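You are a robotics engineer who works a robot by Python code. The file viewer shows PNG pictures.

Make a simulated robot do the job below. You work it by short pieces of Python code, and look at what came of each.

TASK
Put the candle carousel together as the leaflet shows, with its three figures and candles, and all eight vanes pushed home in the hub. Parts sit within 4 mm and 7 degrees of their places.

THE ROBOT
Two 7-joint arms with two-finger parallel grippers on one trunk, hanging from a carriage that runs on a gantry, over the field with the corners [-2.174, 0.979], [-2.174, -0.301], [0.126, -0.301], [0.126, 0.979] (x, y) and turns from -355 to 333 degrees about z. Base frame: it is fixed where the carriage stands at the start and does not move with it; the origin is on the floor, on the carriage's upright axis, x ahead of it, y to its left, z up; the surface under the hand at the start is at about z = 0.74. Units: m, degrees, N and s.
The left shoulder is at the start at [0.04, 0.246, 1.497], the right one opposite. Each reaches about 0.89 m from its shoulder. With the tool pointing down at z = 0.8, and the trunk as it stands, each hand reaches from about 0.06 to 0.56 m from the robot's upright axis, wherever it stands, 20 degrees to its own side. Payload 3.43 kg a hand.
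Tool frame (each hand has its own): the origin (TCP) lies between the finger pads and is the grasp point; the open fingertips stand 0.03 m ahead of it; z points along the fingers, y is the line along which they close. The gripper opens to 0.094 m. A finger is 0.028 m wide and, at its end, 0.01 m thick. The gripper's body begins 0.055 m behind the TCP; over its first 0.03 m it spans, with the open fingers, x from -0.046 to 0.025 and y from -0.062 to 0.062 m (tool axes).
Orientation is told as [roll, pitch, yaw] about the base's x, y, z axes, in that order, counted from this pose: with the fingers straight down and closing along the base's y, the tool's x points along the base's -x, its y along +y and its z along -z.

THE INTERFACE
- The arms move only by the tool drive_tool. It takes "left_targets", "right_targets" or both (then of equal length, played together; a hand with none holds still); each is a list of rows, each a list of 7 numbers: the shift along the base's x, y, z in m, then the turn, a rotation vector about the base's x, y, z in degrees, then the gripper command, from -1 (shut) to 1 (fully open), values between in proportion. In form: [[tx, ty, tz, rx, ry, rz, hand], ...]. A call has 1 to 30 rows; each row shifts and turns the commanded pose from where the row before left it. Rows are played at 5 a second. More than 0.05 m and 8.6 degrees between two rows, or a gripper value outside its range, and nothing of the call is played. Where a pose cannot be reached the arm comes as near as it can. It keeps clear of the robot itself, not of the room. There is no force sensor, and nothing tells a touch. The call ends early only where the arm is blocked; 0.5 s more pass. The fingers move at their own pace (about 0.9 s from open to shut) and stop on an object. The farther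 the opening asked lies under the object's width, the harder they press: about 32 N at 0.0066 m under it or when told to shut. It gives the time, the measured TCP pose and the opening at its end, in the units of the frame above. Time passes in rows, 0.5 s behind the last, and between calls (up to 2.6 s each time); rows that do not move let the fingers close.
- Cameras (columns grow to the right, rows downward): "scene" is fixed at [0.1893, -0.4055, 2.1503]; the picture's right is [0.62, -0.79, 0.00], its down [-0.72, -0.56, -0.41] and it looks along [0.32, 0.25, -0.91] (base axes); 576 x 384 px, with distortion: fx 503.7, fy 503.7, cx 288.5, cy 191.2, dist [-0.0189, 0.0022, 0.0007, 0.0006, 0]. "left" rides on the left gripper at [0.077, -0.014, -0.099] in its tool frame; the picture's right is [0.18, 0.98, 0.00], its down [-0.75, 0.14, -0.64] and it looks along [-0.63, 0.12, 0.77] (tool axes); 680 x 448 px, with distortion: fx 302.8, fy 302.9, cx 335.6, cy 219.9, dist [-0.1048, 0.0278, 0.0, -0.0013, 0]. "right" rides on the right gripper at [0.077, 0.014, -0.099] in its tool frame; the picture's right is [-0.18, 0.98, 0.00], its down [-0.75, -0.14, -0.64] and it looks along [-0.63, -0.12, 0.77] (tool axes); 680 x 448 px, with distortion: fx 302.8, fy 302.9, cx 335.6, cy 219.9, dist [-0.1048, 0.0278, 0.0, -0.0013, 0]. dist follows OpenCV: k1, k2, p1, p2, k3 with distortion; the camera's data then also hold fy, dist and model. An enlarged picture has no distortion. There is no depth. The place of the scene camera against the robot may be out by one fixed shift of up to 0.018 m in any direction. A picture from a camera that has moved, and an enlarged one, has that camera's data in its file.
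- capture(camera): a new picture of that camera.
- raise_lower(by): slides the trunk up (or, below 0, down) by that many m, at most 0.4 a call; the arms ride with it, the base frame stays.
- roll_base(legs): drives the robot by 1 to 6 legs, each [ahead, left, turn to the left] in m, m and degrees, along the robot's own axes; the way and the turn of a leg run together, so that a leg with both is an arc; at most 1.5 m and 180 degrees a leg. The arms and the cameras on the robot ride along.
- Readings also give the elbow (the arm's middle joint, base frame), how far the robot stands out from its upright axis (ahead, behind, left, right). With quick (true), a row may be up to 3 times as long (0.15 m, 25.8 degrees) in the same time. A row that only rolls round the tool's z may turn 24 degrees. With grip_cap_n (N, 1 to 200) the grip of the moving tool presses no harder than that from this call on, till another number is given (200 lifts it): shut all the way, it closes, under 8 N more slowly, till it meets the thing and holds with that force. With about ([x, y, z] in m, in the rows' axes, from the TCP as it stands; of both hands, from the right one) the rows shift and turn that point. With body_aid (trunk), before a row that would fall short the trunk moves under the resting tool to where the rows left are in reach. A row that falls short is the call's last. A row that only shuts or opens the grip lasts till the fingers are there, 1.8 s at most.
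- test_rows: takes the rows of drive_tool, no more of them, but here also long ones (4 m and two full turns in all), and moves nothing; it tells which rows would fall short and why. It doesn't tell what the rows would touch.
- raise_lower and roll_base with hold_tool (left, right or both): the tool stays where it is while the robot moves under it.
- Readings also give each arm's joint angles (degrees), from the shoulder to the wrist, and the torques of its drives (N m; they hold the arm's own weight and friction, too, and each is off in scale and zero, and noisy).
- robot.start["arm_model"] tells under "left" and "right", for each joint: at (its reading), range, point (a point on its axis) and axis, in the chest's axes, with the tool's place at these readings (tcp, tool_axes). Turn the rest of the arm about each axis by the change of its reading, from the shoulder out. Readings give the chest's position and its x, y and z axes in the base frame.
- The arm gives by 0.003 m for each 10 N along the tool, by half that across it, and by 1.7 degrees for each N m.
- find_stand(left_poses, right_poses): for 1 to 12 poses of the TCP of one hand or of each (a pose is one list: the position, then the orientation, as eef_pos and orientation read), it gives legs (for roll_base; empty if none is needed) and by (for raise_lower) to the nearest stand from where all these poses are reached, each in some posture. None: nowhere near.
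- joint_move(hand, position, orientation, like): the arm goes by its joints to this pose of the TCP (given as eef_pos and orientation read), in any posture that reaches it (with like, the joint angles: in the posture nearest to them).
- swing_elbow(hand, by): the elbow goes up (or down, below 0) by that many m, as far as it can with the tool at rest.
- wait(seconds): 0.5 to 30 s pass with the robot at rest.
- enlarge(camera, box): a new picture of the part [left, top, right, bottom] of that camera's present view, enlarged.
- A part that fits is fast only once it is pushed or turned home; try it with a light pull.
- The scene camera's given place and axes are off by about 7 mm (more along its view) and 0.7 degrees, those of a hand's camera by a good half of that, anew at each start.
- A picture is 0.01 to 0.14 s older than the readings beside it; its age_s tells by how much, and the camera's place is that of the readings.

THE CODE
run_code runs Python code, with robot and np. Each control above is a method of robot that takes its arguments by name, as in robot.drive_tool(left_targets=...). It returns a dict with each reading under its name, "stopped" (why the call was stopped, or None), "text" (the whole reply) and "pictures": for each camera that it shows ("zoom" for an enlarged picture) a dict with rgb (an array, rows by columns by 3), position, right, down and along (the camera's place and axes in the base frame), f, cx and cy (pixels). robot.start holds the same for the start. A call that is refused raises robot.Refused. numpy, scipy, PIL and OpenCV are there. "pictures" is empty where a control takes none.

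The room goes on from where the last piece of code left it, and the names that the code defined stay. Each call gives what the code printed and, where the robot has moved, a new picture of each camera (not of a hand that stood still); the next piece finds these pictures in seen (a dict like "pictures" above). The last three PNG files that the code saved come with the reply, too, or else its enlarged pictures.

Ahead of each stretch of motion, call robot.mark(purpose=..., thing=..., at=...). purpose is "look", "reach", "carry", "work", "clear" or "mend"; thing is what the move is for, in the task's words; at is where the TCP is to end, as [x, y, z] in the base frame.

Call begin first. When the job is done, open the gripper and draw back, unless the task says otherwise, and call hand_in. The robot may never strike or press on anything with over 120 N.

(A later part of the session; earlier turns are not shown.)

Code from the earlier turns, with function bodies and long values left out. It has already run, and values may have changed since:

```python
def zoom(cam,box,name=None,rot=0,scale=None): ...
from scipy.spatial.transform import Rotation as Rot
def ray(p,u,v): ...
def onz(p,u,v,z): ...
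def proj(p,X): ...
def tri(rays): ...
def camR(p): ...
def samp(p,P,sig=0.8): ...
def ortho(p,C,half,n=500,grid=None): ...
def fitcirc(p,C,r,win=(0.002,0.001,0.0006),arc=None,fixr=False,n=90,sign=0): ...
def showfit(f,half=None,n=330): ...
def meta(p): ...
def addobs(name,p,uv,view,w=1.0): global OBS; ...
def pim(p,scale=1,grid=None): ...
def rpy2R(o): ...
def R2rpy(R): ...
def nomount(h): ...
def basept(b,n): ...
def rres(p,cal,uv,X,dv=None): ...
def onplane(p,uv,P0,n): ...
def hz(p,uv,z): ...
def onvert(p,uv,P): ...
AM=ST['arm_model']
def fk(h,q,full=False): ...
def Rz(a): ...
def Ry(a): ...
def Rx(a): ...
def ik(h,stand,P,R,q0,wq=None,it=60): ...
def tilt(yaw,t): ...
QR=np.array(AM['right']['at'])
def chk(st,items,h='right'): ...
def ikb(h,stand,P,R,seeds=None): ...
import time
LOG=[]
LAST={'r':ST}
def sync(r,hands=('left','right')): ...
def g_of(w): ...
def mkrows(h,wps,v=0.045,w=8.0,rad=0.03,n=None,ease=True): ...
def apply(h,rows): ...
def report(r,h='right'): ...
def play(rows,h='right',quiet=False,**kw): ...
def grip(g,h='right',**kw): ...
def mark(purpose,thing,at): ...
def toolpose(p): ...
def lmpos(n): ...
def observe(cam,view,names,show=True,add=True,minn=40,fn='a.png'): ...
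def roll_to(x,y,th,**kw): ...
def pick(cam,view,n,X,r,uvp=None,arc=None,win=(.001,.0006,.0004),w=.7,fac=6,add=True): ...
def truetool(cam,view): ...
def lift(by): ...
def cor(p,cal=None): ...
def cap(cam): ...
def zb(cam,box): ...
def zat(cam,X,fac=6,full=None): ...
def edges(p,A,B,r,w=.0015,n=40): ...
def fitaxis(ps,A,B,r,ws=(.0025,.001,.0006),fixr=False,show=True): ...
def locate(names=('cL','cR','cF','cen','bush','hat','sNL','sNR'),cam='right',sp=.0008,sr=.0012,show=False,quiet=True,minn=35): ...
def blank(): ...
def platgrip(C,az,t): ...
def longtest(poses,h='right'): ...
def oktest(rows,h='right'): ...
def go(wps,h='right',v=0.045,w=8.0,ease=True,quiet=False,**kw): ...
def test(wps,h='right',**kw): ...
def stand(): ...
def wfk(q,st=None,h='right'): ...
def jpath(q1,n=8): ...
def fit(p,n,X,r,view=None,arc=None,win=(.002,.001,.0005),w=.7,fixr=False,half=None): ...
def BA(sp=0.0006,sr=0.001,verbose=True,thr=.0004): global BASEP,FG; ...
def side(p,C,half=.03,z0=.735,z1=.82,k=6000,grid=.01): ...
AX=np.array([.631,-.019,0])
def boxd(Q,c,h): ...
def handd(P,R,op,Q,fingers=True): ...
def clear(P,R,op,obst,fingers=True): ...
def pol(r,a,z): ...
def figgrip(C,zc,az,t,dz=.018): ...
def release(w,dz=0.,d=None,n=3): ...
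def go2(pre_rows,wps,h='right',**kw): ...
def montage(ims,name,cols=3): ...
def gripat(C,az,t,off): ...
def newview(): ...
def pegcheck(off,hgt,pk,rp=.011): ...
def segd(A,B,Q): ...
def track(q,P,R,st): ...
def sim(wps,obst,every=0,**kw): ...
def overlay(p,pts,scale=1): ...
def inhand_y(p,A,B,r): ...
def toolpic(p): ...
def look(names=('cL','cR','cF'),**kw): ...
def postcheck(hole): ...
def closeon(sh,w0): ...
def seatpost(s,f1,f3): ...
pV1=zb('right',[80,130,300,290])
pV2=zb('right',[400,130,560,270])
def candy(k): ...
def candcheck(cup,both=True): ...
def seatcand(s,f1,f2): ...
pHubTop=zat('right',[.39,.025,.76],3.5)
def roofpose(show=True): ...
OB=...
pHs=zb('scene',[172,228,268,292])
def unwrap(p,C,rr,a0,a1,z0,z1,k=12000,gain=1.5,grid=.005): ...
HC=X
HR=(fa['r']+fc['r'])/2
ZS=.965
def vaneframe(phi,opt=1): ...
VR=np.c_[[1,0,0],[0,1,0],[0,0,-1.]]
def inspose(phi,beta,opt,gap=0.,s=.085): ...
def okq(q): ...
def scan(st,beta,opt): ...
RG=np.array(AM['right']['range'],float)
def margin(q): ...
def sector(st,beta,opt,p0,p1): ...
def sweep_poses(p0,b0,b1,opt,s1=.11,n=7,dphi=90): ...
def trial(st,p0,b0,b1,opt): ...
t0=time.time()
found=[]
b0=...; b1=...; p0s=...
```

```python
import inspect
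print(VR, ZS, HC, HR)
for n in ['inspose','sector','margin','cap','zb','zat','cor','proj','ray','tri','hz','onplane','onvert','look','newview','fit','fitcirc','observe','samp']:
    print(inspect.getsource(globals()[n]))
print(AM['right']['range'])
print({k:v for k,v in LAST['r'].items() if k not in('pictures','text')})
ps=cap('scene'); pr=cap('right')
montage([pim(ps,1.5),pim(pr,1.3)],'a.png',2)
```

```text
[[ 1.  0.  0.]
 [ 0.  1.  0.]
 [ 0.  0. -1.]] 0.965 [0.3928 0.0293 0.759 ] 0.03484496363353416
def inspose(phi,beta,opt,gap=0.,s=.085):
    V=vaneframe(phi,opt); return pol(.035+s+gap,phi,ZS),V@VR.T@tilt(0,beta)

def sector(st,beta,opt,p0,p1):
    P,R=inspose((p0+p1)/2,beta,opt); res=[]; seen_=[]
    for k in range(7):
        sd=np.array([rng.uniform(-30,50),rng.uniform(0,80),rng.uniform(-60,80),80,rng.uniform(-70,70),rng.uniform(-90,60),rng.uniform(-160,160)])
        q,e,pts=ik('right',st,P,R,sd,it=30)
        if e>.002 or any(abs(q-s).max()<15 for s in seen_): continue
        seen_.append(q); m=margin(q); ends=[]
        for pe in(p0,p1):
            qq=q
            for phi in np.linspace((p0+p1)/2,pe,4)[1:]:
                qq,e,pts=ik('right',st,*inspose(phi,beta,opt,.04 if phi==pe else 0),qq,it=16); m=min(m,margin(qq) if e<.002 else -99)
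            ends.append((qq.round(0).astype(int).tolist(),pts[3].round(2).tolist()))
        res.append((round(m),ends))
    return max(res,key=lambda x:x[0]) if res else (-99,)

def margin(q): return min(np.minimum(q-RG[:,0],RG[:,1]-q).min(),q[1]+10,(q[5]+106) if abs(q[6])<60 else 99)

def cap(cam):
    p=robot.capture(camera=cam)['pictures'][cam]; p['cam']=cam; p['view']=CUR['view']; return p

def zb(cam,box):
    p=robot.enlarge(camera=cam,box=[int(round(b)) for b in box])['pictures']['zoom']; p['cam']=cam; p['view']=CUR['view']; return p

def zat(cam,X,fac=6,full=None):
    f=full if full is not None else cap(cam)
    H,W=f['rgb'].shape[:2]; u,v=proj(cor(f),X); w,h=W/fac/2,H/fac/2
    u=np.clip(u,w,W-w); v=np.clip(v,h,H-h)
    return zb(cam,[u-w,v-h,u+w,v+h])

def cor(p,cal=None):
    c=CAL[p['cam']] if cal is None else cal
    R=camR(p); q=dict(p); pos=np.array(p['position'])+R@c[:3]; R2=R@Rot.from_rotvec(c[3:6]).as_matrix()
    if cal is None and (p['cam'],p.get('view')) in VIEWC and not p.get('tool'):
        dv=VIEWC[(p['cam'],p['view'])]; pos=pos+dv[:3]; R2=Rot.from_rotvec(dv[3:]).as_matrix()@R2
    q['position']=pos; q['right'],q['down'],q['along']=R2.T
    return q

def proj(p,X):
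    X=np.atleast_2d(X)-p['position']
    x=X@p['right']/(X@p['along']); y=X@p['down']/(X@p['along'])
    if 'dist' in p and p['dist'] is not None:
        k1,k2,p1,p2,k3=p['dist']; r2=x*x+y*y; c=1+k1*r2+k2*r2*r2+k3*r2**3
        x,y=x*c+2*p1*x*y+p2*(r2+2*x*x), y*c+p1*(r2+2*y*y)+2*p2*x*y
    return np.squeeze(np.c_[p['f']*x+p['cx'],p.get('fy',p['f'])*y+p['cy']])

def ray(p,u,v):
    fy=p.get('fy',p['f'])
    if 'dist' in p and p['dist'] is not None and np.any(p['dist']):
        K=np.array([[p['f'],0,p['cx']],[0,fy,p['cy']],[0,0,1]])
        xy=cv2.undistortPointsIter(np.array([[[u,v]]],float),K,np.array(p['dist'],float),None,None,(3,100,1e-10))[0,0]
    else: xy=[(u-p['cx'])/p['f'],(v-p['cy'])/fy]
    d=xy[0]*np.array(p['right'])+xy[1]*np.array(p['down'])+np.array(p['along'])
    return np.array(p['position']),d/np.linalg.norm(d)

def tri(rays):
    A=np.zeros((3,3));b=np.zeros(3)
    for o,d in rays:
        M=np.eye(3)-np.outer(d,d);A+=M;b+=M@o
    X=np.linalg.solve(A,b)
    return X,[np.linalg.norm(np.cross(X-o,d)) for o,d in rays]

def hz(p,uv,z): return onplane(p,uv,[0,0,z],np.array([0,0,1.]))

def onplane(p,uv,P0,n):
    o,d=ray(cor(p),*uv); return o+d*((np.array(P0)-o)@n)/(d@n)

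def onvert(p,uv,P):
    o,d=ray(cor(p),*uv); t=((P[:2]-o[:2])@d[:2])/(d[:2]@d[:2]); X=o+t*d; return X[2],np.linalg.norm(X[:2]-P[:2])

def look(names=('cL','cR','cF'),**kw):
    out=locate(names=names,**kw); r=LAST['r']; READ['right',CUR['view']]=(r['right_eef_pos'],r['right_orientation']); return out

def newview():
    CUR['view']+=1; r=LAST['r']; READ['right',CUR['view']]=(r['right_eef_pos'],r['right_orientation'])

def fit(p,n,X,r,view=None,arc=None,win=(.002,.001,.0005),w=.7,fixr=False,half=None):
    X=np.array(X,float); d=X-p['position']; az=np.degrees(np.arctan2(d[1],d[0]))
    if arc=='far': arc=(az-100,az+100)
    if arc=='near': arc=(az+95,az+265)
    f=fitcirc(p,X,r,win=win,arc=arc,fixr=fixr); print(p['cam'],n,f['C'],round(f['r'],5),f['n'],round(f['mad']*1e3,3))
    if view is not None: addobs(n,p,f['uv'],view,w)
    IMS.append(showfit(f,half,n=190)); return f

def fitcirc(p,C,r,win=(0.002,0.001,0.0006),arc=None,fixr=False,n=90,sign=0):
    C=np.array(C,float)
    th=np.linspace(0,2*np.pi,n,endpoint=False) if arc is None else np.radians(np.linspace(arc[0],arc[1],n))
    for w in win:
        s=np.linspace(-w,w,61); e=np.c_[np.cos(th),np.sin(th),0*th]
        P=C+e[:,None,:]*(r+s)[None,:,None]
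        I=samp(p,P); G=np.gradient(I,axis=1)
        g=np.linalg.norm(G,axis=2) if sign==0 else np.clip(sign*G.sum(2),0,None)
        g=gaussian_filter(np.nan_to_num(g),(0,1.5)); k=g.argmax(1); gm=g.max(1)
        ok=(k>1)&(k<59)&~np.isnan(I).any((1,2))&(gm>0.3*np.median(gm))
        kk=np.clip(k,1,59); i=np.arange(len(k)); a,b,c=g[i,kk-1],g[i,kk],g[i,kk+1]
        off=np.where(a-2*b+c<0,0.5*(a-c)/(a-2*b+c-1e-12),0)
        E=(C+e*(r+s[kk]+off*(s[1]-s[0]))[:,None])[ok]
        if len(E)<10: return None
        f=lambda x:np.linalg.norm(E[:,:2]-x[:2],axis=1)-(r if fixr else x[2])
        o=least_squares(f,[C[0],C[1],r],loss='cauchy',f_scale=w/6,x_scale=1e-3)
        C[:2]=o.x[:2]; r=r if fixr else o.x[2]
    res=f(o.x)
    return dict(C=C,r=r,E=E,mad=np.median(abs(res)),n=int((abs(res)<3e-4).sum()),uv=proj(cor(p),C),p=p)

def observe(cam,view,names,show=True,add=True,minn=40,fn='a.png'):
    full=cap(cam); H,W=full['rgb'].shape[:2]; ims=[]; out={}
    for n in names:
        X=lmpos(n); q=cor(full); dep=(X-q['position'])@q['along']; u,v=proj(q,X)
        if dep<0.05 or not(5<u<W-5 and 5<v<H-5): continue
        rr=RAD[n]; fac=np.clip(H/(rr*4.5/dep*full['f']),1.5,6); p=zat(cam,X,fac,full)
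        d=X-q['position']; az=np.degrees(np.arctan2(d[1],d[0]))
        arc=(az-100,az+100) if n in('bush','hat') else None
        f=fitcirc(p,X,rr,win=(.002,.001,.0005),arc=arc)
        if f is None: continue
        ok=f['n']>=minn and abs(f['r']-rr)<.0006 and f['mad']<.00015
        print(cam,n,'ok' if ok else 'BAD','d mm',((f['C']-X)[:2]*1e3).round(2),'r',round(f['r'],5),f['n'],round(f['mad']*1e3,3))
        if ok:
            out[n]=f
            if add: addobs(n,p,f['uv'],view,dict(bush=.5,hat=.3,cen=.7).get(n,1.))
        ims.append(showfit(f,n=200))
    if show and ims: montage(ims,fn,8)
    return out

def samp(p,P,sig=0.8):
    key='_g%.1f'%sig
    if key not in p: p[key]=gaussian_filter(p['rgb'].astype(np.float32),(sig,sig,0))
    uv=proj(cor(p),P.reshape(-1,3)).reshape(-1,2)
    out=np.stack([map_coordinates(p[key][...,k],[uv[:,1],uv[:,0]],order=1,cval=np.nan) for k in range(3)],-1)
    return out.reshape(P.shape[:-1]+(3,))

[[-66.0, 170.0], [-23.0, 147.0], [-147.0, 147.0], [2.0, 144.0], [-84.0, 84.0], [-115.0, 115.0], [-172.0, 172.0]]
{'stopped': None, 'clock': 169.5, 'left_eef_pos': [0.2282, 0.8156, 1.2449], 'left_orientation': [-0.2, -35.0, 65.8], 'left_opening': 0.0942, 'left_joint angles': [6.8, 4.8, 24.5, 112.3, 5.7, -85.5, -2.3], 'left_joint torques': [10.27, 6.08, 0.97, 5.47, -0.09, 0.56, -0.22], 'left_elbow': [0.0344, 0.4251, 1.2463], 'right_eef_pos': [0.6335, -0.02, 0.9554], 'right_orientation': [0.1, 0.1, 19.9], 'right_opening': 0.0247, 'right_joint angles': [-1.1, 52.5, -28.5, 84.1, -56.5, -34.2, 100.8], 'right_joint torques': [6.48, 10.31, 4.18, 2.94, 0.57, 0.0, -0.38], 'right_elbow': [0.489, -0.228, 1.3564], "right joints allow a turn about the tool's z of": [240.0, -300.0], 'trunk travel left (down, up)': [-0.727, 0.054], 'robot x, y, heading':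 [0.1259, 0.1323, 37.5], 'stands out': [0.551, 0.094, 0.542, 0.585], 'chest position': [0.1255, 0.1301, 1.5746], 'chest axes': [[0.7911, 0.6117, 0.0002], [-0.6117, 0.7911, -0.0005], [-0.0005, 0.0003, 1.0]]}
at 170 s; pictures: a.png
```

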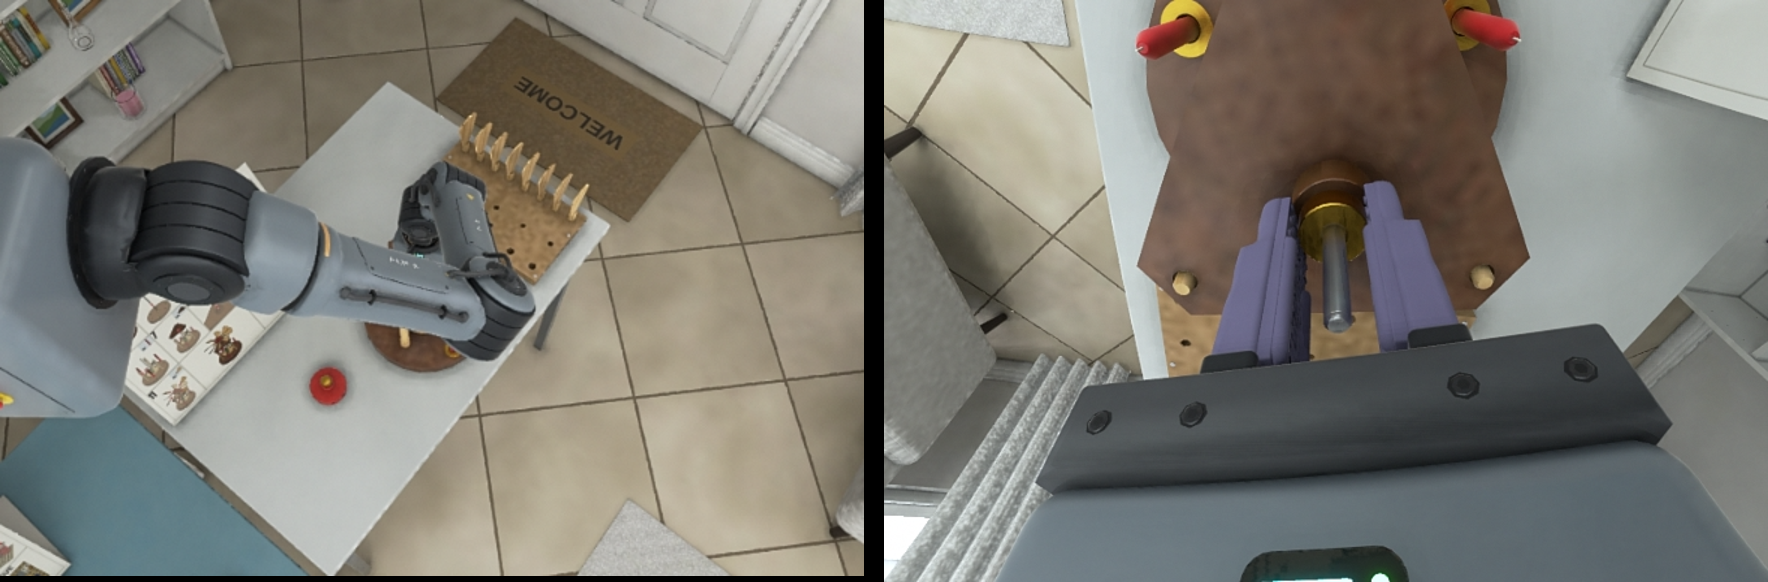

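```python
p1=zb('scene',[80,200,200,280]); p2=zb('scene',[170,225,266,289])
montage([pim(p1,1.6),pim(p2,1.6)],'a.png',2)
montage([pim(pV1),pim(pV2),pim(pHubTop),pim(pHs)],'b.png',2)
```

```text
at 170 s; pictures: a.png, b.png
```

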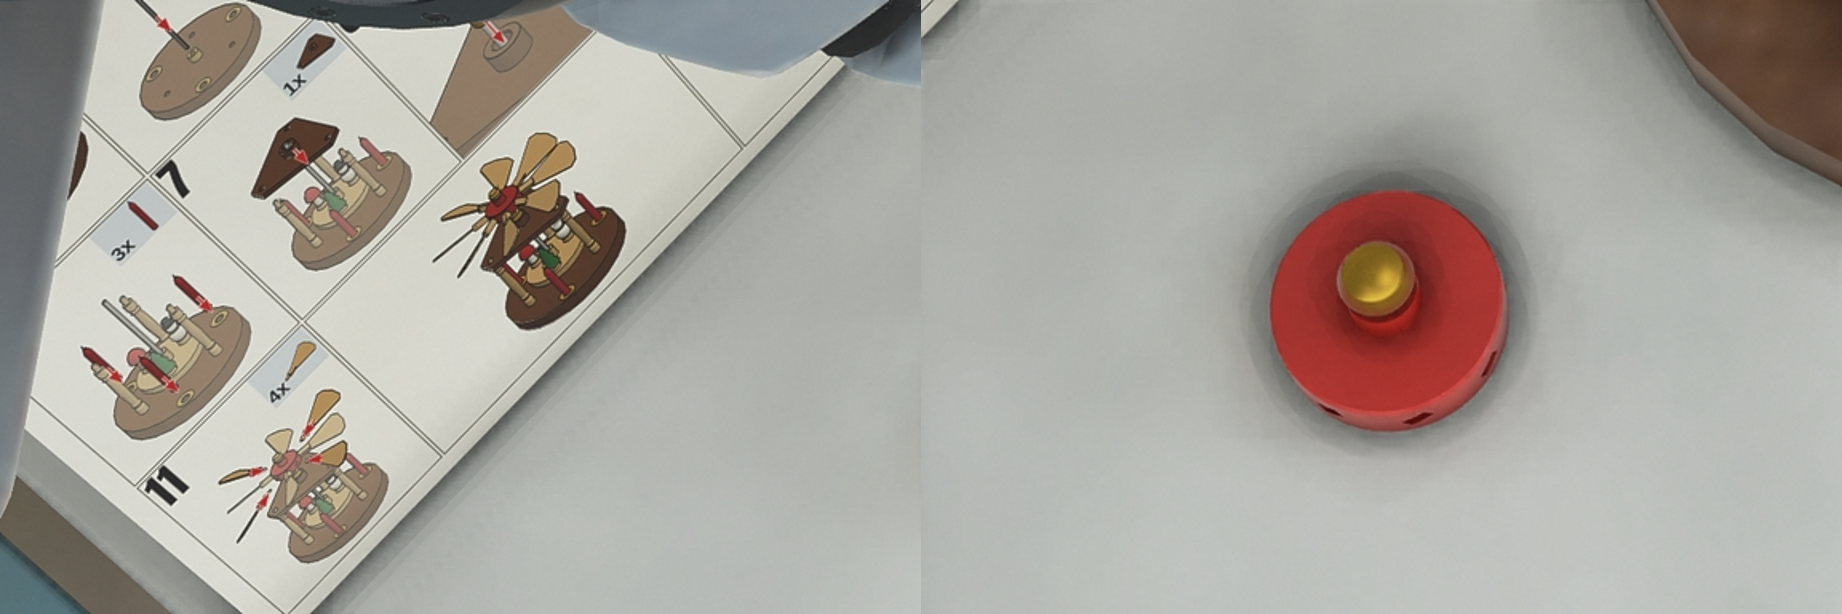

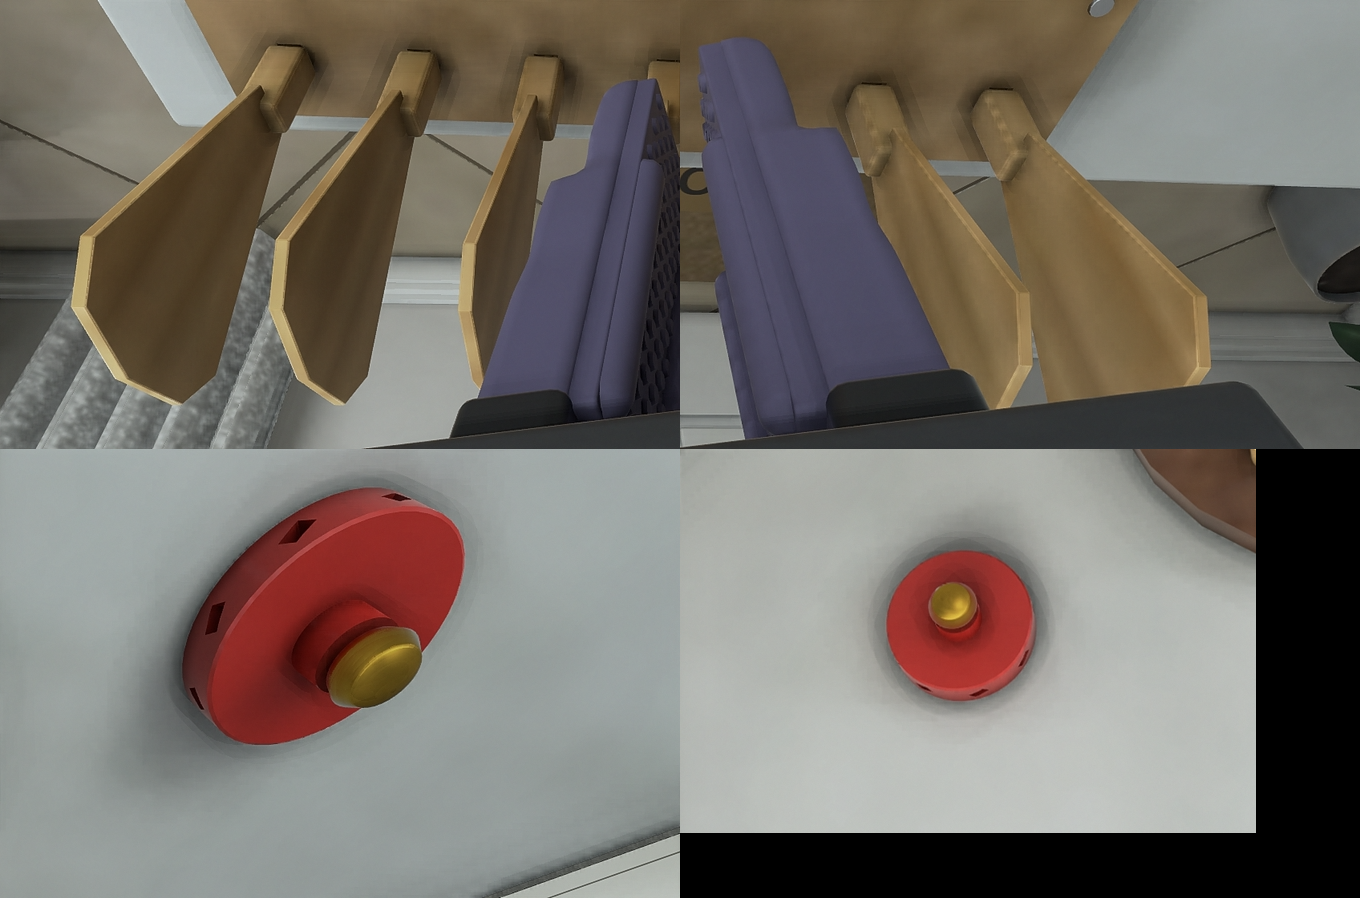

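```python
blank()
def nullv(q):
    p,Rt,pts,axs=fk('right',q,True); J=np.r_[np.cross(axs,p-pts).T,.3*axs.T]; n=np.linalg.svd(J)[2][-1]; return n*np.sign(n[2])
LR=[l for l in LOG if l[0]=='right']
print(len(LR))
prev=None
for i,l in enumerate(LR):
    r=l[2]; q=np.array(r['right_joint angles']); c=r['chest position']; ax=np.array(r['chest axes']); st=(c[0],c[1],np.degrees(np.arctan2(ax[0][1],ax[0][0])),c[2])
    P,R=l[1]
    s=''
    if prev is not None and np.allclose(st[:2],prev[1][:2],atol=.01) and abs(st[2]-prev[1][2])<1 and abs(st[3]-prev[1][3])<.01:
        qq=prev[0]*1; P0,R0_=prev[2]; rv=Rot.from_matrix(R@R0_.T).as_rotvec()
        for f in np.linspace(0,1,12)[1:]: qq=track(qq,P0+f*(P-P0),Rot.from_rotvec(rv*f).as_matrix()@R0_,st)
        s='null drift %.1f move %.3f %.0f'%(nullv(q)@(q-qq),np.linalg.norm(P-P0),np.degrees(np.linalg.norm(rv)))
    print(i,round(r['clock']),q.round(0).astype(int).tolist(),nullv(q).round(1),s)
    prev=(q,st,(P,R))
print(AM['right']['point'],AM['right']['axis'],AM['right']['at'],AM['right']['tcp'])
```

```text
-0.4 move 0.026 0
4 16 [-7, -8, 40, 106, -20, -96, 18] [ 0.1 -0.1  0.3 -0.  -0.8 -0.   0.5] null drift -0.2 move 0.024 0
5 17 [-6, -8, 40, 105, -20, -96, 17] [ 0.1 -0.1  0.3 -0.  -0.8 -0.   0.5] null drift -0.0 move 0.007 0
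6 19 [-7, -8, 40, 105, -20, -96, 17] [ 0.1 -0.1  0.3 -0.  -0.8 -0.   0.5] null drift -0.1 move 0.005 0
7 20 [-21, -13, 30, 118, 1, -86, 3] [ 0.  -0.   0.2  0.  -0.8  0.   0.6] null drift 29.9 move 0.483 60
8 24 [-57, 3, -25, 85, 13, 19, -10] [-0.2 -0.3  0.5  0.  -0.6  0.1 -0.4] null drift -45.6 move 0.017 20
9 25 [-48, 0, -24, 75, 12, 19, -9] [-0.1 -0.3  0.5  0.  -0.6  0.1 -0.5] null drift -0.1 move 0.056 0
10 26 [-48, 0, -24, 75, 12, 19, -9] [-0.1 -0.3  0.5  0.  -0.6  0.1 -0.5] null drift 0.0 move 0.000 0
11 30 [-58, 91, -21, 123, 41, -28, 71] [-0.7  0.   0.7 -0.   0.  -0.   0. ] null drift -24.7 move 0.499 19
12 31 [-47, 81, -27, 119, 35, -26, 66] [-0.6 -0.2  0.7  0.  -0.2  0.1 -0.1] null drift -8.9 move 0.028 0
13 34 [-24, 47, -36, 81, 22, -6, 53] [-0.3 -0.3  0.7  0.  -0.4  0.1 -0.4] null drift 1.2 move 0.182 0
14 34 [-24, 47, -36, 81, 22, -5, 53] [-0.3 -0.3  0.7  0.  -0.4  0.1 -0.4] null drift 0.1 move 0.004 0
15 35 [-24, 47, -36, 81, 22, -6, 53] [-0.3 -0.3  0.7  0.  -0.4  0.1 -0.4] null drift 0.1 move 0.004 0
16 38 [-50, 64, -47, 92, 28, 0, 44] [-0.5 -0.2  0.7  0.  -0.3  0.1 -0.3] null drift -0.9 move 0.292 33
17 39 [-39, 57, -47, 84, 14, -5, 42] [-0.4 -0.2  0.7  0.  -0.3  0.1 -0.3] null drift 0.6 move 0.068 5
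18 40 [-39, 57, -47, 84, 14, -5, 42] [-0.4 -0.2  0.7  0.  -0.3  0.1 -0.3] null drift 0.0 move 0.000 0
19 42 [-14, 65, -38, 87, -21, -8, 45] [-0.4 -0.2  0.8 -0.  -0.3 -0.1 -0.3] null drift 3.2 move 0.247 11
20 44 [-12, 62, -39, 82, -21, -7, 42] [-0.4 -0.2  0.7 -0.  -0.3 -0.1 -0.3] null drift 0.1 move 0.020 0
21 44 [-12, 61, -39, 82, -21, -7, 42] [-0.4 -0.2  0.7 -0.  -0.3 -0.1 -0.3] null drift 0.1 move 0.003 0
22 45 [-12, 61, -39, 82, -21, -7, 42] [-0.4 -0.2  0.7 -0.  -0.3 -0.1 -0.3] null drift -0.0 move 0.002 0
23 48 [3, 31, -36, 83, -18, -52, 70] [-0.3 -0.3  0.5  0.   0.2 -0.1 -0.7] null drift -1.8 move 0.237 46
24 49 [7, 27, -40, 70, -13, -45, 66] [-0.3 -0.3  0.6  0.   0.2 -0.1 -0.7] null drift 0.7 move 0.045 0
25 50 [7, 27, -40, 70, -13, -45, 66] [-0.3 -0.3  0.6  0.   0.2 -0.1 -0.7] null drift 0.0 move 0.000 0
26 53 [-19, 25, -11, 95, 2, -75, 100] [-0.  -0.2  0.1 -0.   0.6  0.  -0.7] null drift -2.8 move 0.184 70
27 55 [-17, 24, -14, 91, 3, -72, 100] [-0.1 -0.2  0.1 -0.   0.6  0.  -0.7] null drift 0.6 move 0.023 0
28 56 [-17, 24, -13, 91, 3, -72, 100] [-0.1 -0.2  0.1 -0.   0.6  0.  -0.7] null drift 0.0 move 0.002 0
29 60 [21, 27, -40, 49, -31, -23, 33] [-0.2 -0.2  0.7 -0.  -0.  -0.3 -0.6] null drift 11.5 move 0.211 110
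30 61 [21, 26, -40, 49, -31, -23, 33] [-0.2 -0.2  0.7 -0.  -0.  -0.3 -0.6] null drift 0.0 move 0.000 0
31 66 [39, 47, -74, 48, -67, 2, -58] [-0.3 -0.1  0.7 -0.2 -0.3 -0.4 -0.3] null drift 6.5 move 0.220 115
32 67 [39, 42, -76, 38, -66, 4, -62] [-0.2 -0.1  0.7 -0.2 -0.2 -0.4 -0.4] null drift 0.1 move 0.023 0
33 68 [39, 42, -76, 38, -66, 5, -62] [-0.2 -0.1  0.7 -0.2 -0.2 -0.4 -0.4] null drift 0.0 move 0.002 0
34 72 [46, 56, -44, 25, -65, -5, 33] [-0.1 -0.1  0.7 -0.2 -0.1 -0.5 -0.4] null drift -8.6 move 0.308 130
35 75 [46, 57, -47, 26, -64, -3, 35] [-0.1 -0.1  0.7 -0.2 -0.1 -0.5 -0.4] 
36 79 [2, 93, -55, 132, -32, -36, 119] [-0.7  0.   0.7  0.   0.   0.   0. ] null drift -34.9 move 0.371 20
37 80 [0, 89, -56, 128, -28, -37, 114] [-0.7 -0.   0.7 -0.  -0.  -0.  -0. ] null drift 0.1 move 0.032 0
38 81 [0, 89, -57, 128, -28, -38, 114] [-0.7 -0.   0.7 -0.  -0.  -0.  -0. ] null drift -0.0 move 0.003 0
39 84 [44, 53, -39, 34, -65, -14, 41] [-0.2 -0.1  0.7 -0.1 -0.1 -0.5 -0.4] null drift 16.6 move 0.358 20
40 86 [44, 53, -39, 34, -65, -14, 41] [-0.2 -0.1  0.7 -0.1 -0.1 -0.5 -0.4] null drift 0.0 move 0.001 0
41 89 [6, 93, -47, 105, -40, 0, 53] [-0.7  0.   0.7  0.   0.1  0.   0. ] null drift -20.1 move 0.221 35
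42 90 [6, 88, -48, 101, -40, -1, 50] [-0.7 -0.   0.7 -0.  -0.  -0.  -0. ] null drift 0.2 move 0.032 0
43 91 [6, 88, -48, 100, -40, 0, 50] [-0.7 -0.   0.7 -0.  -0.  -0.  -0. ] null drift -0.1 move 0.003 0
44 94 [43, 50, -40, 46, -62, -26, 86] [-0.3 -0.1  0.8 -0.  -0.1 -0.4 -0.4] null drift 0.3 move 0.236 70
45 96 [43, 50, -40, 46, -62, -26, 86] [-0.3 -0.1  0.8 -0.  -0.1 -0.4 -0.4] null drift -0.0 move 0.000 0
46 101 [-9, 9, 10, 114, -3, -102, 72] [ 0.  -0.2  0.3 -0.  -0.8 -0.   0.4] null drift -88.6 move 0.254 55
47 102 [-10, 10, 9, 110, -3, -97, 73] [ 0.  -0.2  0.3 -0.  -0.8 -0.   0.5] null drift -0.4 move 0.031 0
48 103 [-10, 10, 9, 110, -2, -97, 74] [ 0.  -0.2  0.3 -0.  -0.8 -0.   0.5] null drift -0.1 move 0.003 0
49 107 [14, 19, 21, 55, -13, -65, 46] [ 0.  -0.2  0.2  0.1  0.6 -0.1 -0.7] 
50 108 [14, 19, 21, 55, -13, -65, 46] [ 0.  -0.2  0.2  0.1  0.6 -0.1 -0.7] null drift 0.1 move 0.000 0
51 111 [-23, 14, -5, 108, 10, -82, 73] [-0.   0.1  0.1  0.  -0.7 -0.   0.7] null drift 0.3 move 0.289 15
52 113 [-22, 14, -5, 103, 6, -78, 78] [-0.   0.2  0.   0.  -0.7 -0.   0.7] null drift 6.0 move 0.030 0
53 113 [-22, 14, -6, 103, 6, -77, 78] [-0.   0.2  0.   0.  -0.7 -0.   0.7] null drift -0.1 move 0.003 0
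54 114 [-22, 14, -5, 102, 6, -77, 78] [-0.   0.2  0.   0.  -0.7 -0.   0.7] null drift -0.0 move 0.004 0
55 119 [23, 32, 34, 29, -44, -57, -42] [-0.1 -0.2  0.5  0.3  0.3 -0.4 -0.5] null drift 40.0 move 0.310 110
56 121 [24, 32, 34, 28, -44, -57, -42] [-0.1 -0.2  0.5  0.3  0.3 -0.4 -0.5] null drift -0.1 move 0.001 0
57 124 [17, 17, 43, 54, -79, -84, -70] [ 0.  -0.3  0.4  0.2  0.4 -0.4 -0.6] null drift 32.5 move 0.135 65
58 125 [15, 18, 38, 52, -67, -78, -79] [-0.  -0.3  0.4  0.2  0.4 -0.4 -0.6] null drift 3.9 move 0.029 0
59 126 [15, 18, 38, 52, -67, -78, -78] [-0.  -0.3  0.4  0.2  0.4 -0.4 -0.6] null drift -0.1 move 0.003 0
60 129 [25, 32, 49, 25, -28, -65, -77] [-0.1 -0.2  0.4  0.4  0.5 -0.3 -0.6] null drift 4.5 move 0.170 55
61 131 [25, 32, 48, 24, -28, -65, -77] [-0.1 -0.2  0.4  0.4  0.5 -0.3 -0.6] null drift -0.1 move 0.001 0
62 134 [9, -12, 88, 95, -67, -89, -52] [-0.   0.1  0.  -0.1 -0.7  0.   0.7] null drift -0.5 move 0.247 15
63 136 [2, -10, 79, 91, -61, -81, -50] [ 0.2 -0.2  0.2  0.1  0.6 -0.1 -0.7] null drift -0.1 move 0.029 0
64 137 [1, -10, 78, 91, -61, -81, -50] [ 0.2 -0.2  0.2  0.1  0.6 -0.1 -0.7] null drift 0.0 move 0.003 0
65 142 [-50, -10, 9, 80, -1, -28, -89] [ 0.1 -0.5  0.6 -0.  -0.2 -0.  -0.6] 
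66 143 [-43, -8, 9, 66, -1, -23, -89] [ 0.1 -0.4  0.6 -0.  -0.1 -0.  -0.7] null drift -0.8 move 0.043 0
67 144 [-43, -8, 9, 66, -1, -23, -89] [ 0.1 -0.4  0.6 -0.  -0.1 -0.  -0.7] null drift -0.1 move 0.000 0
68 149 [-4, 58, -21, 96, -68, -34, 61] [-0.3 -0.4  0.7 -0.1 -0.3 -0.3 -0.3] null drift -95.9 move 0.487 44
69 151 [-2, 51, -26, 83, -57, -35, 48] [-0.3 -0.3  0.7 -0.  -0.2 -0.3 -0.4] null drift -0.2 move 0.072 0
70 153 [-1, 49, -28, 79, -53, -35, 44] [-0.3 -0.3  0.7 -0.  -0.2 -0.3 -0.4] null drift -0.1 move 0.024 0
71 153 [-1, 49, -28, 79, -53, -35, 44] [-0.3 -0.3  0.7 -0.  -0.2 -0.3 -0.4] null drift 0.1 move 0.004 0
72 154 [-1, 49, -28, 79, -53, -35, 44] [-0.3 -0.3  0.7 -0.  -0.2 -0.3 -0.4] null drift -0.0 move 0.005 0
73 157 [50, 12, -24, 12, -44, -50, 26] [-0.3  0.1  0.5  0.6  0.1 -0.5 -0.1] null drift 5.3 move 0.311 16
74 161 [49, 12, -23, 14, -43, -51, 26] [-0.3  0.1  0.5  0.6  0.1 -0.5 -0.2] 
75 166 [-3, 61, -23, 99, -68, -33, 115] [-0.4 -0.4  0.7 -0.1 -0.3 -0.3 -0.2] 
76 168 [-3, 58, -24, 95, -65, -34, 111] [-0.4 -0.3  0.7 -0.1 -0.3 -0.3 -0.3] null drift 0.0 move 0.022 0
77 170 [-1, 52, -28, 84, -56, -34, 101] [-0.3 -0.3  0.7 -0.  -0.2 -0.3 -0.4] null drift 0.2 move 0.062 0
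[[0.04, -0.1732, 0.0], [0.04, -0.2462, 0.0], [0.0812, -0.2414, -0.0928], [0.2055, -0.2265, -0.2966], [0.4866, -0.1899, -0.2691], [0.5627, -0.1822, -0.2531], [0.5627, -0.1822, -0.3081]] [[0.0, -1.0, 0.0], [-0.9141, 0.0, -0.4054], [0.405, 0.0471, -0.9131], [0.1285, -0.9917, 0.0058], [0.2042, 0.0207, -0.9787], [0.1011, -0.9949, 0.0], [0.0, 0.0, -1.0]] [23.92, -2.7, -6.88, 77.78, 1.61, -101.84, 5.8] [0.5627, -0.1822, -0.4431]
at 170 s; pictures: z.png
```

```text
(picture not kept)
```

```python
print(OB.keys(), b0,b1,p0s)
import time
t0=time.time()
for i in range(100): fk('right',[0,10,0,50,0,0,0],True)
print(time.time()-t0)
print(robot.start.keys())
```

```text
dict_keys(['shaft', 'rboss', 'pL', 'pN', 'pR', 'vanes', 'leaf']) 30 -45 (-115, -130, -145)
0.03478741645812988
dict_keys(['stopped', 'text', 'clock', 'left_eef_pos', 'left_orientation', 'left_opening', 'left_joint angles', 'left_joint torques', 'left_elbow', 'right_eef_pos', 'right_orientation', 'right_opening', 'right_joint angles', 'right_joint torques', 'right_elbow', 'trunk travel left (down, up)', 'robot x, y, heading', 'stands out', 'chest position', 'chest axes', 'pictures', 'arm_model'])
at 170 s; pictures: none, as the robot has not moved
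```

```python
_m=AM['right']; _A=np.array(_m['axis'],float); _A/=np.linalg.norm(_A,axis=1)[:,None]; _P=np.array(_m['point'],float); _at=np.array(_m['at'],float); _tcp=np.array(_m['tcp']); _TA=np.array(_m['tool_axes']).T
_K=np.array([[[0,-a[2],a[1]],[a[2],0,-a[0]],[-a[1],a[0],0]] for a in _A]); _K2=_K@_K
def bfk(q):
    N=len(q); R=np.tile(np.eye(3),(N,1,1)); t=np.zeros((N,3)); pts=[];axs=[]; d=np.radians(q-_at)
    for i in range(7):
        pts.append(R@_P[i]+t); axs.append(R@_A[i])
        Ri=np.eye(3)+np.sin(d[:,i])[:,None,None]*_K[i]+(1-np.cos(d[:,i]))[:,None,None]*_K2[i]
        t=np.einsum('nij,nj->ni',R,_P[i]-Ri@_P[i])+t; R=R@Ri
    return R@_tcp+t,R@_TA,np.stack(pts,1),np.stack(axs,1)
def brz(th):
    c,s=np.cos(np.radians(th)),np.sin(np.radians(th)); o=0*c; return np.stack([np.stack([c,-s,o],1),np.stack([s,c,o],1),np.stack([o,o,o+1],1)],1)
def btrack(q,P,R,ST_,it=3,mx=25):
    C=ST_[:,[0,1,3]]; Rc=brz(ST_[:,2]); Pd=np.einsum('nji,nj->ni',Rc,P-C); Rd=Rc.transpose(0,2,1)@R
    for k in range(it+1):
        p,Rt,pts,axs=bfk(q); E=Rd@Rt.transpose(0,2,1); e=np.c_[Pd-p,.3*Rot.from_matrix(E).as_rotvec()]
        if k==it: break
        J=np.concatenate([np.cross(axs,p[:,None]-pts),.3*axs],2).transpose(0,2,1)
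        dq=np.degrees(np.einsum('nji,nj->ni',J,np.linalg.solve(J@J.transpose(0,2,1)+1e-4*np.eye(6),e[...,None])[...,0]))
        dq*=np.minimum(1,mx/np.maximum(1e-9,abs(dq).max(1)))[:,None]; q=np.clip(q+dq,RG[:,0]-8,RG[:,1]+8)
    return q,np.linalg.norm(e,axis=1),np.einsum('nij,nkj->nki',Rc,pts)+C[:,None]
def bmargin(q):
    m=np.minimum(q-RG[:,0],RG[:,1]-q); m[:,3]=np.minimum(RG[3,1]-q[:,3],(q[:,3]-8)*1.); m[:,1]=np.minimum(m[:,1],q[:,1]+10); m[:,5]=np.minimum(m[:,5],np.where(abs(q[:,6])<60,q[:,5]+106,99)); return m
def rotor_d(Q):
    r=np.hypot(Q[...,0]-AX[0],Q[...,1]-AX[1])
    d1=np.hypot(np.maximum(r-.156,0),np.maximum(abs(Q[...,2]-ZS)-.017,0)); d2=np.hypot(np.maximum(r-.012,0),np.maximum(abs(Q[...,2]-.97)-.04,0)); return np.minimum(d1,d2)
def armclear(pts):
    u=np.linspace(0,1,12)[None,:,None]
    f=pts[:,3,None]+(pts[:,5]-pts[:,3])[:,None]*u; a=pts[:,1,None]+(pts[:,3]-pts[:,1])[:,None]*u
    return np.minimum(np.minimum(rotor_d(f).min(1)-.055,rotor_d(a).min(1)-.065),pts[:,3,2]-.07-.74)
def slerp(Ra,Rb,f): return Rot.from_rotvec(Rot.from_matrix(Rb@Ra.T).as_rotvec()*f).as_matrix()@Ra
def dense(W,dp=.04,da=10):
    out=[W[0]]
    for (Pa,Ra),(Pb,Rb) in zip(W[:-1],W[1:]):
        n=int(np.ceil(max(np.linalg.norm(Pb-Pa)/dp,np.degrees(Rot.from_matrix(Rb@Ra.T).magnitude())/da,1)))
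        out+=[(Pa+(Pb-Pa)*f,slerp(Ra,Rb,f)) for f in np.linspace(0,1,n+1)[1:]]
    return out
def cyc(y,beta,p0,b1):
    Rg=tilt(0,beta); G=np.array([.981,y,.847]); I=inspose(p0,beta,1,.035); sw=sweep_poses(p0,beta,b1,1,dphi=-90); E=(sw[-1][0]-.045*sw[-1][1][:,2],sw[-1][1])
    a=[I]+sw+[E,(np.array([.72,-.16,1.04]),slerp(E[1],Rg,.55)),(np.array([.88,(y-.1)/2,.99]),slerp(E[1],Rg,.9)),(G-.07*Rg[:,2],Rg),(G,Rg),(G+[0,0,.03],Rg),(np.array([.93,min(y-.12,-.1),.95]),slerp(Rg,I[1],.15)),(np.array([.81,-.21,.97]),slerp(Rg,I[1],.65)),I]
    return dense(a)
rs=np.random.default_rng(0)
def search(beta,p0,b1,N=2500,ys=(-.1325,.147),lo=(-.25,30,1.2),hi=(.15,100,1.5)):
    S=np.c_[np.full(N,.126),rs.uniform(lo,hi,(N,3))]
    q=rs.uniform([-40,0,-80,50,-60,-60,-90],[60,90,60,110,60,60,90],(N,7)); W=cyc(ys[0],beta,p0,b1)
    q,e,pts=btrack(q,*W[0],S,it=25); k=(e<.002)&(bmargin(q).min(1)>5); q,S=q[k],S[k]; q0=q*1; M=np.full(q.shape,99.); Cc=np.full(len(q),9.)
    for y in ys:
        for P,R in cyc(y,beta,p0,b1):
            if len(q)==0: return None
            q,e,pts=btrack(q,P,R,S,it=2); M=np.minimum(M,bmargin(q)); Cc=np.minimum(Cc,armclear(pts)); k=(e<.004)&(M.min(1)>-5)&(Cc>-.02); q,S,M,Cc,q0=q[k],S[k],M[k],Cc[k],q0[k]
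    if len(q)==0: return None
    sc=np.minimum(M.min(1),Cc*600); o=np.argsort(-sc)[:2]
    return [(round(sc[i],1),S[i].round(2).tolist(),'q0',q0[i].round(0).astype(int).tolist(),'q1',q[i].round(0).astype(int).tolist(),'M',M[i].round(0).astype(int).tolist(),round(Cc[i],3)) for i in o]
t0=time.time()
for beta in(25,35):
  for p0 in(-45,-60,-75):
    for b1 in(-30,-55):
        r_=search(beta,p0,b1); print(beta,p0,b1,r_[0] if r_ else None)
print(time.time()-t0)
```

```text
25 -45 -30 None
25 -45 -55 None
25 -60 -30 None
25 -60 -55 None
25 -75 -30 None
25 -75 -55 None
35 -45 -30 (np.float64(-1.8), [0.13, -0.03, 61.52, 1.37], 'q0', [-30, 57, -5, 47, -36, 109, 72], 'q1', [-35, 52, 5, 51, -17, 104, 93], 'M', [-2, 0, 78, 17, 19, 6, 48], np.float64(0.028))
35 -45 -55 None
35 -60 -30 (np.float64(-4.3), [0.13, 0.09, 40.83, 1.34], 'q0', [-19, 62, -12, 50, -48, 105, 66], 'q1', [-27, 58, 0, 55, -32, 100, 83], 'M', [14, -3, 77, 18, -4, 10, 63], np.float64(0.02))
35 -60 -55 (np.float64(-1.5), [0.13, 0.01, 56.03, 1.4], 'q0', [-32, 51, 0, 46, -47, 106, 59], 'q1', [-40, 42, 13, 56, -4, 97, 103], 'M', [-1, 6, 79, 19, 6, 9, 51], np.float64(0.033))
35 -75 -30 None
35 -75 -55 (np.float64(3.1), [0.13, 0.12, 39.54, 1.38], 'q0', [-29, 52, 4, 49, -52, 99, 59], 'q1', [-35, 41, 9, 58, 25, 93, 131], 'M', [3, 8, 84, 10, 8, 16, 41], np.float64(0.024))
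14.619813919067383
at 170 s; pictures: none, as the robot has not moved
```

```python
def bopt(q,P,R,S,it=8,wc=600):
    "track, and slide along the elbow's freedom to the best margin"
    q,e,pts=btrack(q,P,R,S,it=3)
    sc=lambda q,e,pts:np.minimum(bmargin(q).min(1),armclear(pts)*wc)-(e>.003)*(100+e*1000)
    s=sc(q,e,pts)
    for step in (8,8,4)[:it]:
        p,Rt,pp,axs=bfk(q); J=np.concatenate([np.cross(axs,p[:,None]-pp),.3*axs],2).transpose(0,2,1); n=np.linalg.svd(J)[2][:,-1]
        q0=q*1
        for sg in(1,-1):
            q2,e2,p2=btrack(q0+sg*step*n,P,R,S,it=1); s2=sc(q2,e2,p2); k=s2>s; q[k],e[k],pts[k],s[k]=q2[k],e2[k],p2[k],s2[k]
    return q,s,pts
def search2(W,N=1200,lo=(-.3,10,1.15),hi=(.2,100,1.6),top=1,xs=(.126,.126)):
    S=np.c_[rs.uniform(*xs,N),rs.uniform(lo,hi,(N,3))]
    q=rs.uniform([-40,0,-80,50,-60,-60,-120],[60,90,60,110,60,90,120],(N,7))
    q,e,pts=btrack(q,*W[0],S,it=22); k=(e<.002)&(bmargin(q).min(1)>-3); q,S=q[k],S[k]
    for j in range(2): q,s,pts=bopt(q,*W[0],S)
    M=s*1; H=[q*1]
    for P,R in W[1:]:
        q,s,pts=bopt(q,P,R,S); M=np.minimum(M,s); k=M>0
        if not k.any(): return None
        q,S,M=q[k],S[k],M[k]; H=[h[k] for h in H]+[q*1]
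    o=np.argsort(-M)[:top]; return [(round(float(M[i]),1),S[i].round(2).tolist(),[H[j][i].round(0).astype(int).tolist() for j in(0,len(H)//2,-1)]) for i in o]
t0=time.time()
for beta in(25,35):
  for p0 in(-45,-60,-75,-90):
    for b1 in(-35,-55):
        W=[inspose(p0,beta,1,.035)]+sweep_poses(p0,beta,b1,1,dphi=-90); W.append((W[-1][0]-.045*W[-1][1][:,2],W[-1][1]))
        print(beta,p0,b1,search2(W))
print(time.time()-t0)
```

```text
25 -45 -35 [(21.6, [0.13, -0.27, 59.21, 1.39], [[4, 51, -32, 52, 1, 84, 109], [-23, 67, -41, 95, 41, 36, 116], [-8, 71, -79, 122, 62, -3, 102]])]
25 -45 -55 [(26.7, [0.13, -0.27, 49.67, 1.4], [[29, 42, -53, 36, -24, 88, 88], [-13, 57, -24, 91, -12, 41, 94], [-32, 21, 18, 117, -55, -2, 88]])]
25 -60 -35 [(30.9, [0.13, -0.19, 43.33, 1.45], [[9, 43, -40, 48, -1, 81, 101], [-15, 55, -46, 90, 31, 35, 104], [-15, 53, -66, 113, 53, -1, 93]])]
25 -60 -55 [(33.0, [0.13, -0.27, 49.11, 1.46], [[11, 38, -38, 44, 1, 78, 101], [-4, 55, -56, 88, 28, 30, 106], [34, 59, -114, 111, 50, -13, 117]])]
25 -75 -35 [(35.4, [0.13, -0.14, 27.24, 1.46], [[15, 33, -33, 43, -46, 71, 60], [-12, 43, -44, 91, 19, 29, 91], [-13, 37, -65, 108, 47, -5, 82]])]
25 -75 -55 [(37.4, [0.13, -0.26, 34.99, 1.47], [[13, 33, -52, 53, 22, 62, 110], [8, 44, -68, 90, 30, 15, 100], [26, 42, -99, 107, 46, -25, 109]])]
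25 -90 -35 [(37.9, [0.13, -0.02, 13.81, 1.47], [[10, 37, -52, 53, 22, 70, 112], [-9, 44, -54, 90, 29, 27, 94], [-19, 32, -60, 106, 45, -1, 79]])]
25 -90 -55 [(39.6, [0.13, -0.11, 34.78, 1.52], [[-9, 31, -30, 53, 24, 70, 105], [-19, 39, -46, 86, 35, 26, 95], [-17, 37, -59, 104, 43, -7, 93]])]
35 -45 -35 [(24.2, [0.13, -0.22, 53.19, 1.4], [[3, 46, -27, 51, 0, 85, 108], [-23, 64, -40, 92, 40, 41, 115], [-7, 73, -82, 120, 60, 4, 104]])]
35 -45 -55 [(27.9, [0.13, -0.28, 68.47, 1.43], [[-8, 43, -9, 45, -17, 87, 90], [-33, 63, -35, 87, 46, 41, 119], [-4, 81, -85, 115, 53, 7, 119]])]
35 -60 -35 [(36.1, [0.13, -0.27, 57.55, 1.48], [[-5, 34, -15, 48, 1, 77, 98], [-23, 43, -36, 85, 41, 33, 103], [-30, 37, -44, 108, 47, 1, 87]])]
35 -60 -55 [(30.8, [0.13, -0.28, 50.97, 1.46], [[5, 32, -14, 45, -36, 72, 69], [-15, 50, -39, 91, 22, 29, 99], [23, 61, -100, 113, 45, -12, 114]])]
35 -75 -35 [(37.5, [0.13, -0.16, 37.58, 1.49], [[-3, 30, -17, 52, -17, 72, 79], [-18, 38, -43, 86, 36, 31, 95], [-27, 28, -48, 104, 44, 3, 79]])]
35 -75 -55 [(35.6, [0.13, -0.28, 50.16, 1.49], [[-4, 27, -30, 52, 38, 64, 118], [-17, 38, -42, 88, 34, 21, 94], [-3, 43, -69, 107, 46, -17, 100]])]
35 -90 -35 [(37.7, [0.13, -0.02, 16.6, 1.47], [[-1, 31, -25, 56, -9, 70, 86], [-15, 40, -47, 89, 33, 30, 93], [-22, 32, -57, 106, 46, 0, 79]])]
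35 -90 -55 [(36.3, [0.13, -0.07, 19.56, 1.49], [[1, 29, -38, 54, 22, 67, 107], [-7, 42, -57, 89, 32, 24, 94], [13, 45, -94, 108, 48, -16, 102]])]
15.067144632339478
at 170 s; pictures: none, as the robot has not moved
```

```python
def keyW(y,beta,p0,b1):
    W=cyc(y,beta,p0,b1); return W[::2]
t0=time.time()
for y in(-.1325,-.0127,.147):
  for beta in(30,40):
    for p0 in(-65,-85):
        print(y,beta,p0,search2(keyW(y,beta,p0,-45),N=900,lo=(-.3,30,1.28),hi=(.2,95,1.5)))
print(time.time()-t0)
```

```text
-0.1325 30 -65 [(11.5, [0.13, 0.02, 34.65, 1.34], [[-12, 55, -5, 63, -52, 83, 68], [19, 74, -26, 98, -54, -28, 126], [-18, 63, -22, 69, 30, 74, 134]])]
-0.1325 30 -85 [(17.3, [0.13, -0.06, 54.24, 1.48], [[-31, 26, -3, 54, 51, 81, 133], [-8, 77, -27, 88, -27, -30, 132], [-32, 27, 20, 54, -49, 81, 51]])]
-0.1325 40 -65 [(18.5, [0.13, -0.23, 67.26, 1.46], [[-25, 28, -3, 57, 44, 74, 130], [-22, 82, -18, 100, -21, -45, 146], [-32, 24, 23, 67, -21, 64, 81]])]
-0.1325 40 -85 [(19.2, [0.13, -0.21, 67.63, 1.49], [[-30, 12, 6, 62, 42, 70, 116], [-19, 64, -9, 88, -18, -49, 123], [-31, 11, 9, 64, 33, 70, 109]])]
-0.0127 30 -65 [(11.9, [0.13, 0.04, 35.09, 1.35], [[-15, 57, -7, 62, -45, 87, 73], [25, 72, -31, 97, -55, -31, 128], [-21, 61, -17, 67, 29, 78, 134]])]
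-0.0127 30 -85 [(16.0, [0.13, -0.0, 47.52, 1.43], [[-37, 35, -5, 64, 53, 76, 137], [10, 72, -30, 89, -41, -35, 128], [-37, 35, -5, 64, 53, 76, 137]])]
-0.0127 40 -65 [(3.6, [0.13, -0.16, 73.71, 1.46], [[-37, 21, 18, 57, 25, 86, 119], [-7, 97, -54, 104, -8, -41, 163], [-34, 27, 4, 47, 66, 75, 152]])]
-0.0127 40 -85 [(4.2, [0.13, -0.11, 68.38, 1.46], [[-42, 9, 20, 67, 30, 78, 114], [-22, 87, -28, 95, -17, -42, 152], [-43, 8, 26, 69, 10, 78, 99]])]
0.147 30 -65 None
0.147 30 -85 [(2.8, [0.13, 0.16, 36.35, 1.4], [[-35, 46, 11, 54, -31, 93, 77], [23, 67, -33, 86, -47, -34, 118], [-35, 48, 14, 54, -29, 86, 81]])]
0.147 40 -65 [(9.6, [0.13, 0.14, 39.98, 1.37], [[-28, 51, 5, 49, -21, 102, 93], [14, 67, -27, 91, -37, -42, 114], [-25, 42, 8, 47, 29, 103, 142]])]
0.147 40 -85 [(4.0, [0.13, 0.17, 37.44, 1.41], [[-32, 33, 15, 50, 27, 95, 132], [5, 69, -24, 91, -28, -38, 110], [-34, 41, 19, 51, -24, 87, 86]])]
15.377591609954834
at 170 s; pictures: none, as the robot has not moved
```

```python
def cyc2(yv,beta,p0,b1):
    Rg=tilt(0,beta); G=np.array([.981,yv,.847]); I=inspose(p0,beta,1,.03); sw=sweep_poses(p0,beta,b1,1,s1=.105,dphi=-90); E=(sw[-1][0]-.045*sw[-1][1][:,2],sw[-1][1])
    pre=(G+[-.02,0,.085],Rg); up=(G+[0,0,.025],Rg)
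    a=dense([I]+sw+[E,(np.array([.70,-.21,1.0]),slerp(E[1],Rg,.45)),pre],.05,12)
    b=dense([pre,(G,Rg),up],.05,12)
    c=dense([up,(np.array([.90,min(yv-.04,-.2),.93]),slerp(Rg,I[1],.25)),(np.array([.78,-.225,.965]),slerp(Rg,I[1],.75)),I],.05,12)
    return [(P,R,0) for P,R in a]+[(P,R,1) for P,R in b]+[(P,R,0) for P,R in c[1:]]
def runc(q,S,W,yv,ncyc=3,prune=True):
    q0=q*1; M=np.full(q.shape,99.); Cc=np.full(len(q),9.)
    for n in range(ncyc):
        for P,R,fl in W:
            if len(q)==0: return None
            q,e,pts=btrack(q,P,R,S,it=2); M=np.minimum(M,bmargin(q))
            for dy in (np.linspace(0,.147-yv,8) if fl else [0]): Cc=np.minimum(Cc,armclear(pts+[0,dy,0]))
            if prune: k=(e<.004)&(M.min(1)>0)&(Cc>0); q,S,M,Cc,q0=q[k],S[k],M[k],Cc[k],q0[k]
    return q,S,M,Cc,q0
def search3(yv,beta,p0,b1,N=2000,lo=(-.24,25,1.3),hi=(.1,95,1.5)):
    S=np.c_[np.full(N,.126),rs.uniform(lo,hi,(N,3))]
    W=cyc2(yv,beta,p0,b1); G=[w for w in W if w[2]][2]
    sh=S[:,[0,1,3]]+brz(S[:,2])@np.array([.04,-.246,0]); S=S[np.linalg.norm(sh-(G[0]-.19*G[1][:,2]),axis=1)<.695]; N=len(S)
    q=rs.uniform([-40,0,-70,50,-60,30,40],[40,70,40,90,60,90,130],(N,7))
    q,e,pts=btrack(q,*W[0][:2],S,it=15); k=(e<.002)&(bmargin(q).min(1)>8)
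    o=runc(q[k],S[k],W,yv)
    if o is None or len(o[0])==0: return None
    q,S,M,Cc,q0=o; sc=np.minimum(M.min(1),Cc*600); i=np.argmax(sc)
    return (round(float(sc[i]),1),S[i].round(2).tolist(),'q0',q0[i].round(0).astype(int).tolist(),'q1',q[i].round(0).astype(int).tolist(),'M',M[i].round(0).astype(int).tolist(),round(float(Cc[i]),3))
t0=time.time()
for yv in(-.1325,-.25):
  for beta in(22,30):
    for p0 in(-60,-75,-90):
        print(yv,beta,p0,search3(yv,beta,p0,-40,N=4000))
print(time.time()-t0)
```

```text
-0.1325 22 -60 (1.0, [0.13, 0.0, 44.48, 1.4], 'q0', [-5, 60, -32, 48, -39, 100, 67], 'q1', [-13, 59, -22, 53, -20, 96, 86], 'M', [1, 5, 92, 6, 13, 15, 62], 0.047)
-0.1325 22 -75 None
-0.1325 22 -90 None
-0.1325 30 -60 (9.3, [0.13, -0.19, 43.76, 1.36], 'q0', [-5, 39, 2, 69, -54, 60, 68], 'q1', [-9, 48, -16, 76, -8, 65, 101], 'M', [13, 9, 99, 9, 29, 50, 46], 0.021)
-0.1325 30 -75 (8.5, [0.13, -0.14, 44.31, 1.39], 'q0', [-28, 35, 7, 82, -21, 61, 84], 'q1', [-28, 44, -11, 82, 16, 61, 108], 'M', [9, 12, 99, 11, 40, 53, 47], 0.024)
-0.1325 30 -90 (8.8, [0.13, -0.2, 51.61, 1.38], 'q0', [-40, 31, -5, 97, 24, 46, 98], 'q1', [-39, 36, -12, 96, 36, 44, 105], 'M', [12, 9, 99, 10, 37, 64, 45], 0.024)
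-0.25 22 -60 (12.4, [0.13, -0.23, 47.58, 1.38], 'q0', [-3, 47, -14, 68, -35, 66, 80], 'q1', [-3, 46, -13, 67, -38, 66, 77], 'M', [16, 21, 99, 12, 25, 49, 49], 0.046)
-0.25 22 -75 (8.9, [0.13, -0.21, 44.26, 1.37], 'q0', [-22, 43, -5, 88, -11, 53, 92], 'q1', [-22, 37, 4, 87, -27, 51, 83], 'M', [18, 12, 99, 9, 23, 62, 43], 0.043)
-0.25 22 -90 (7.1, [0.13, -0.15, 48.5, 1.41], 'q0', [-40, 33, 1, 91, 8, 53, 93], 'q1', [-40, 33, 1, 91, 8, 53, 93], 'M', [14, 7, 99, 11, 32, 62, 50], 0.049)
-0.25 30 -60 (16.2, [0.13, -0.23, 52.29, 1.43], 'q0', [-9, 41, -13, 62, -14, 71, 90], 'q1', [-8, 40, -10, 61, -24, 71, 82], 'M', [16, 25, 99, 19, 45, 44, 58], 0.027)
-0.25 30 -75 (14.8, [0.13, -0.18, 48.38, 1.43], 'q0', [-25, 37, -6, 76, 4, 63, 97], 'q1', [-25, 32, 3, 76, -17, 62, 83], 'M', [15, 16, 99, 17, 46, 52, 58], 0.026)
-0.25 30 -90 (10.5, [0.13, -0.2, 46.42, 1.41], 'q0', [-14, 46, -50, 81, 65, 36, 122], 'q1', [-31, 23, 1, 89, 0, 49, 84], 'M', [27, 10, 87, 17, 12, 66, 37], 0.025)
13.75724172592163
at 170 s; pictures: none, as the robot has not moved
```

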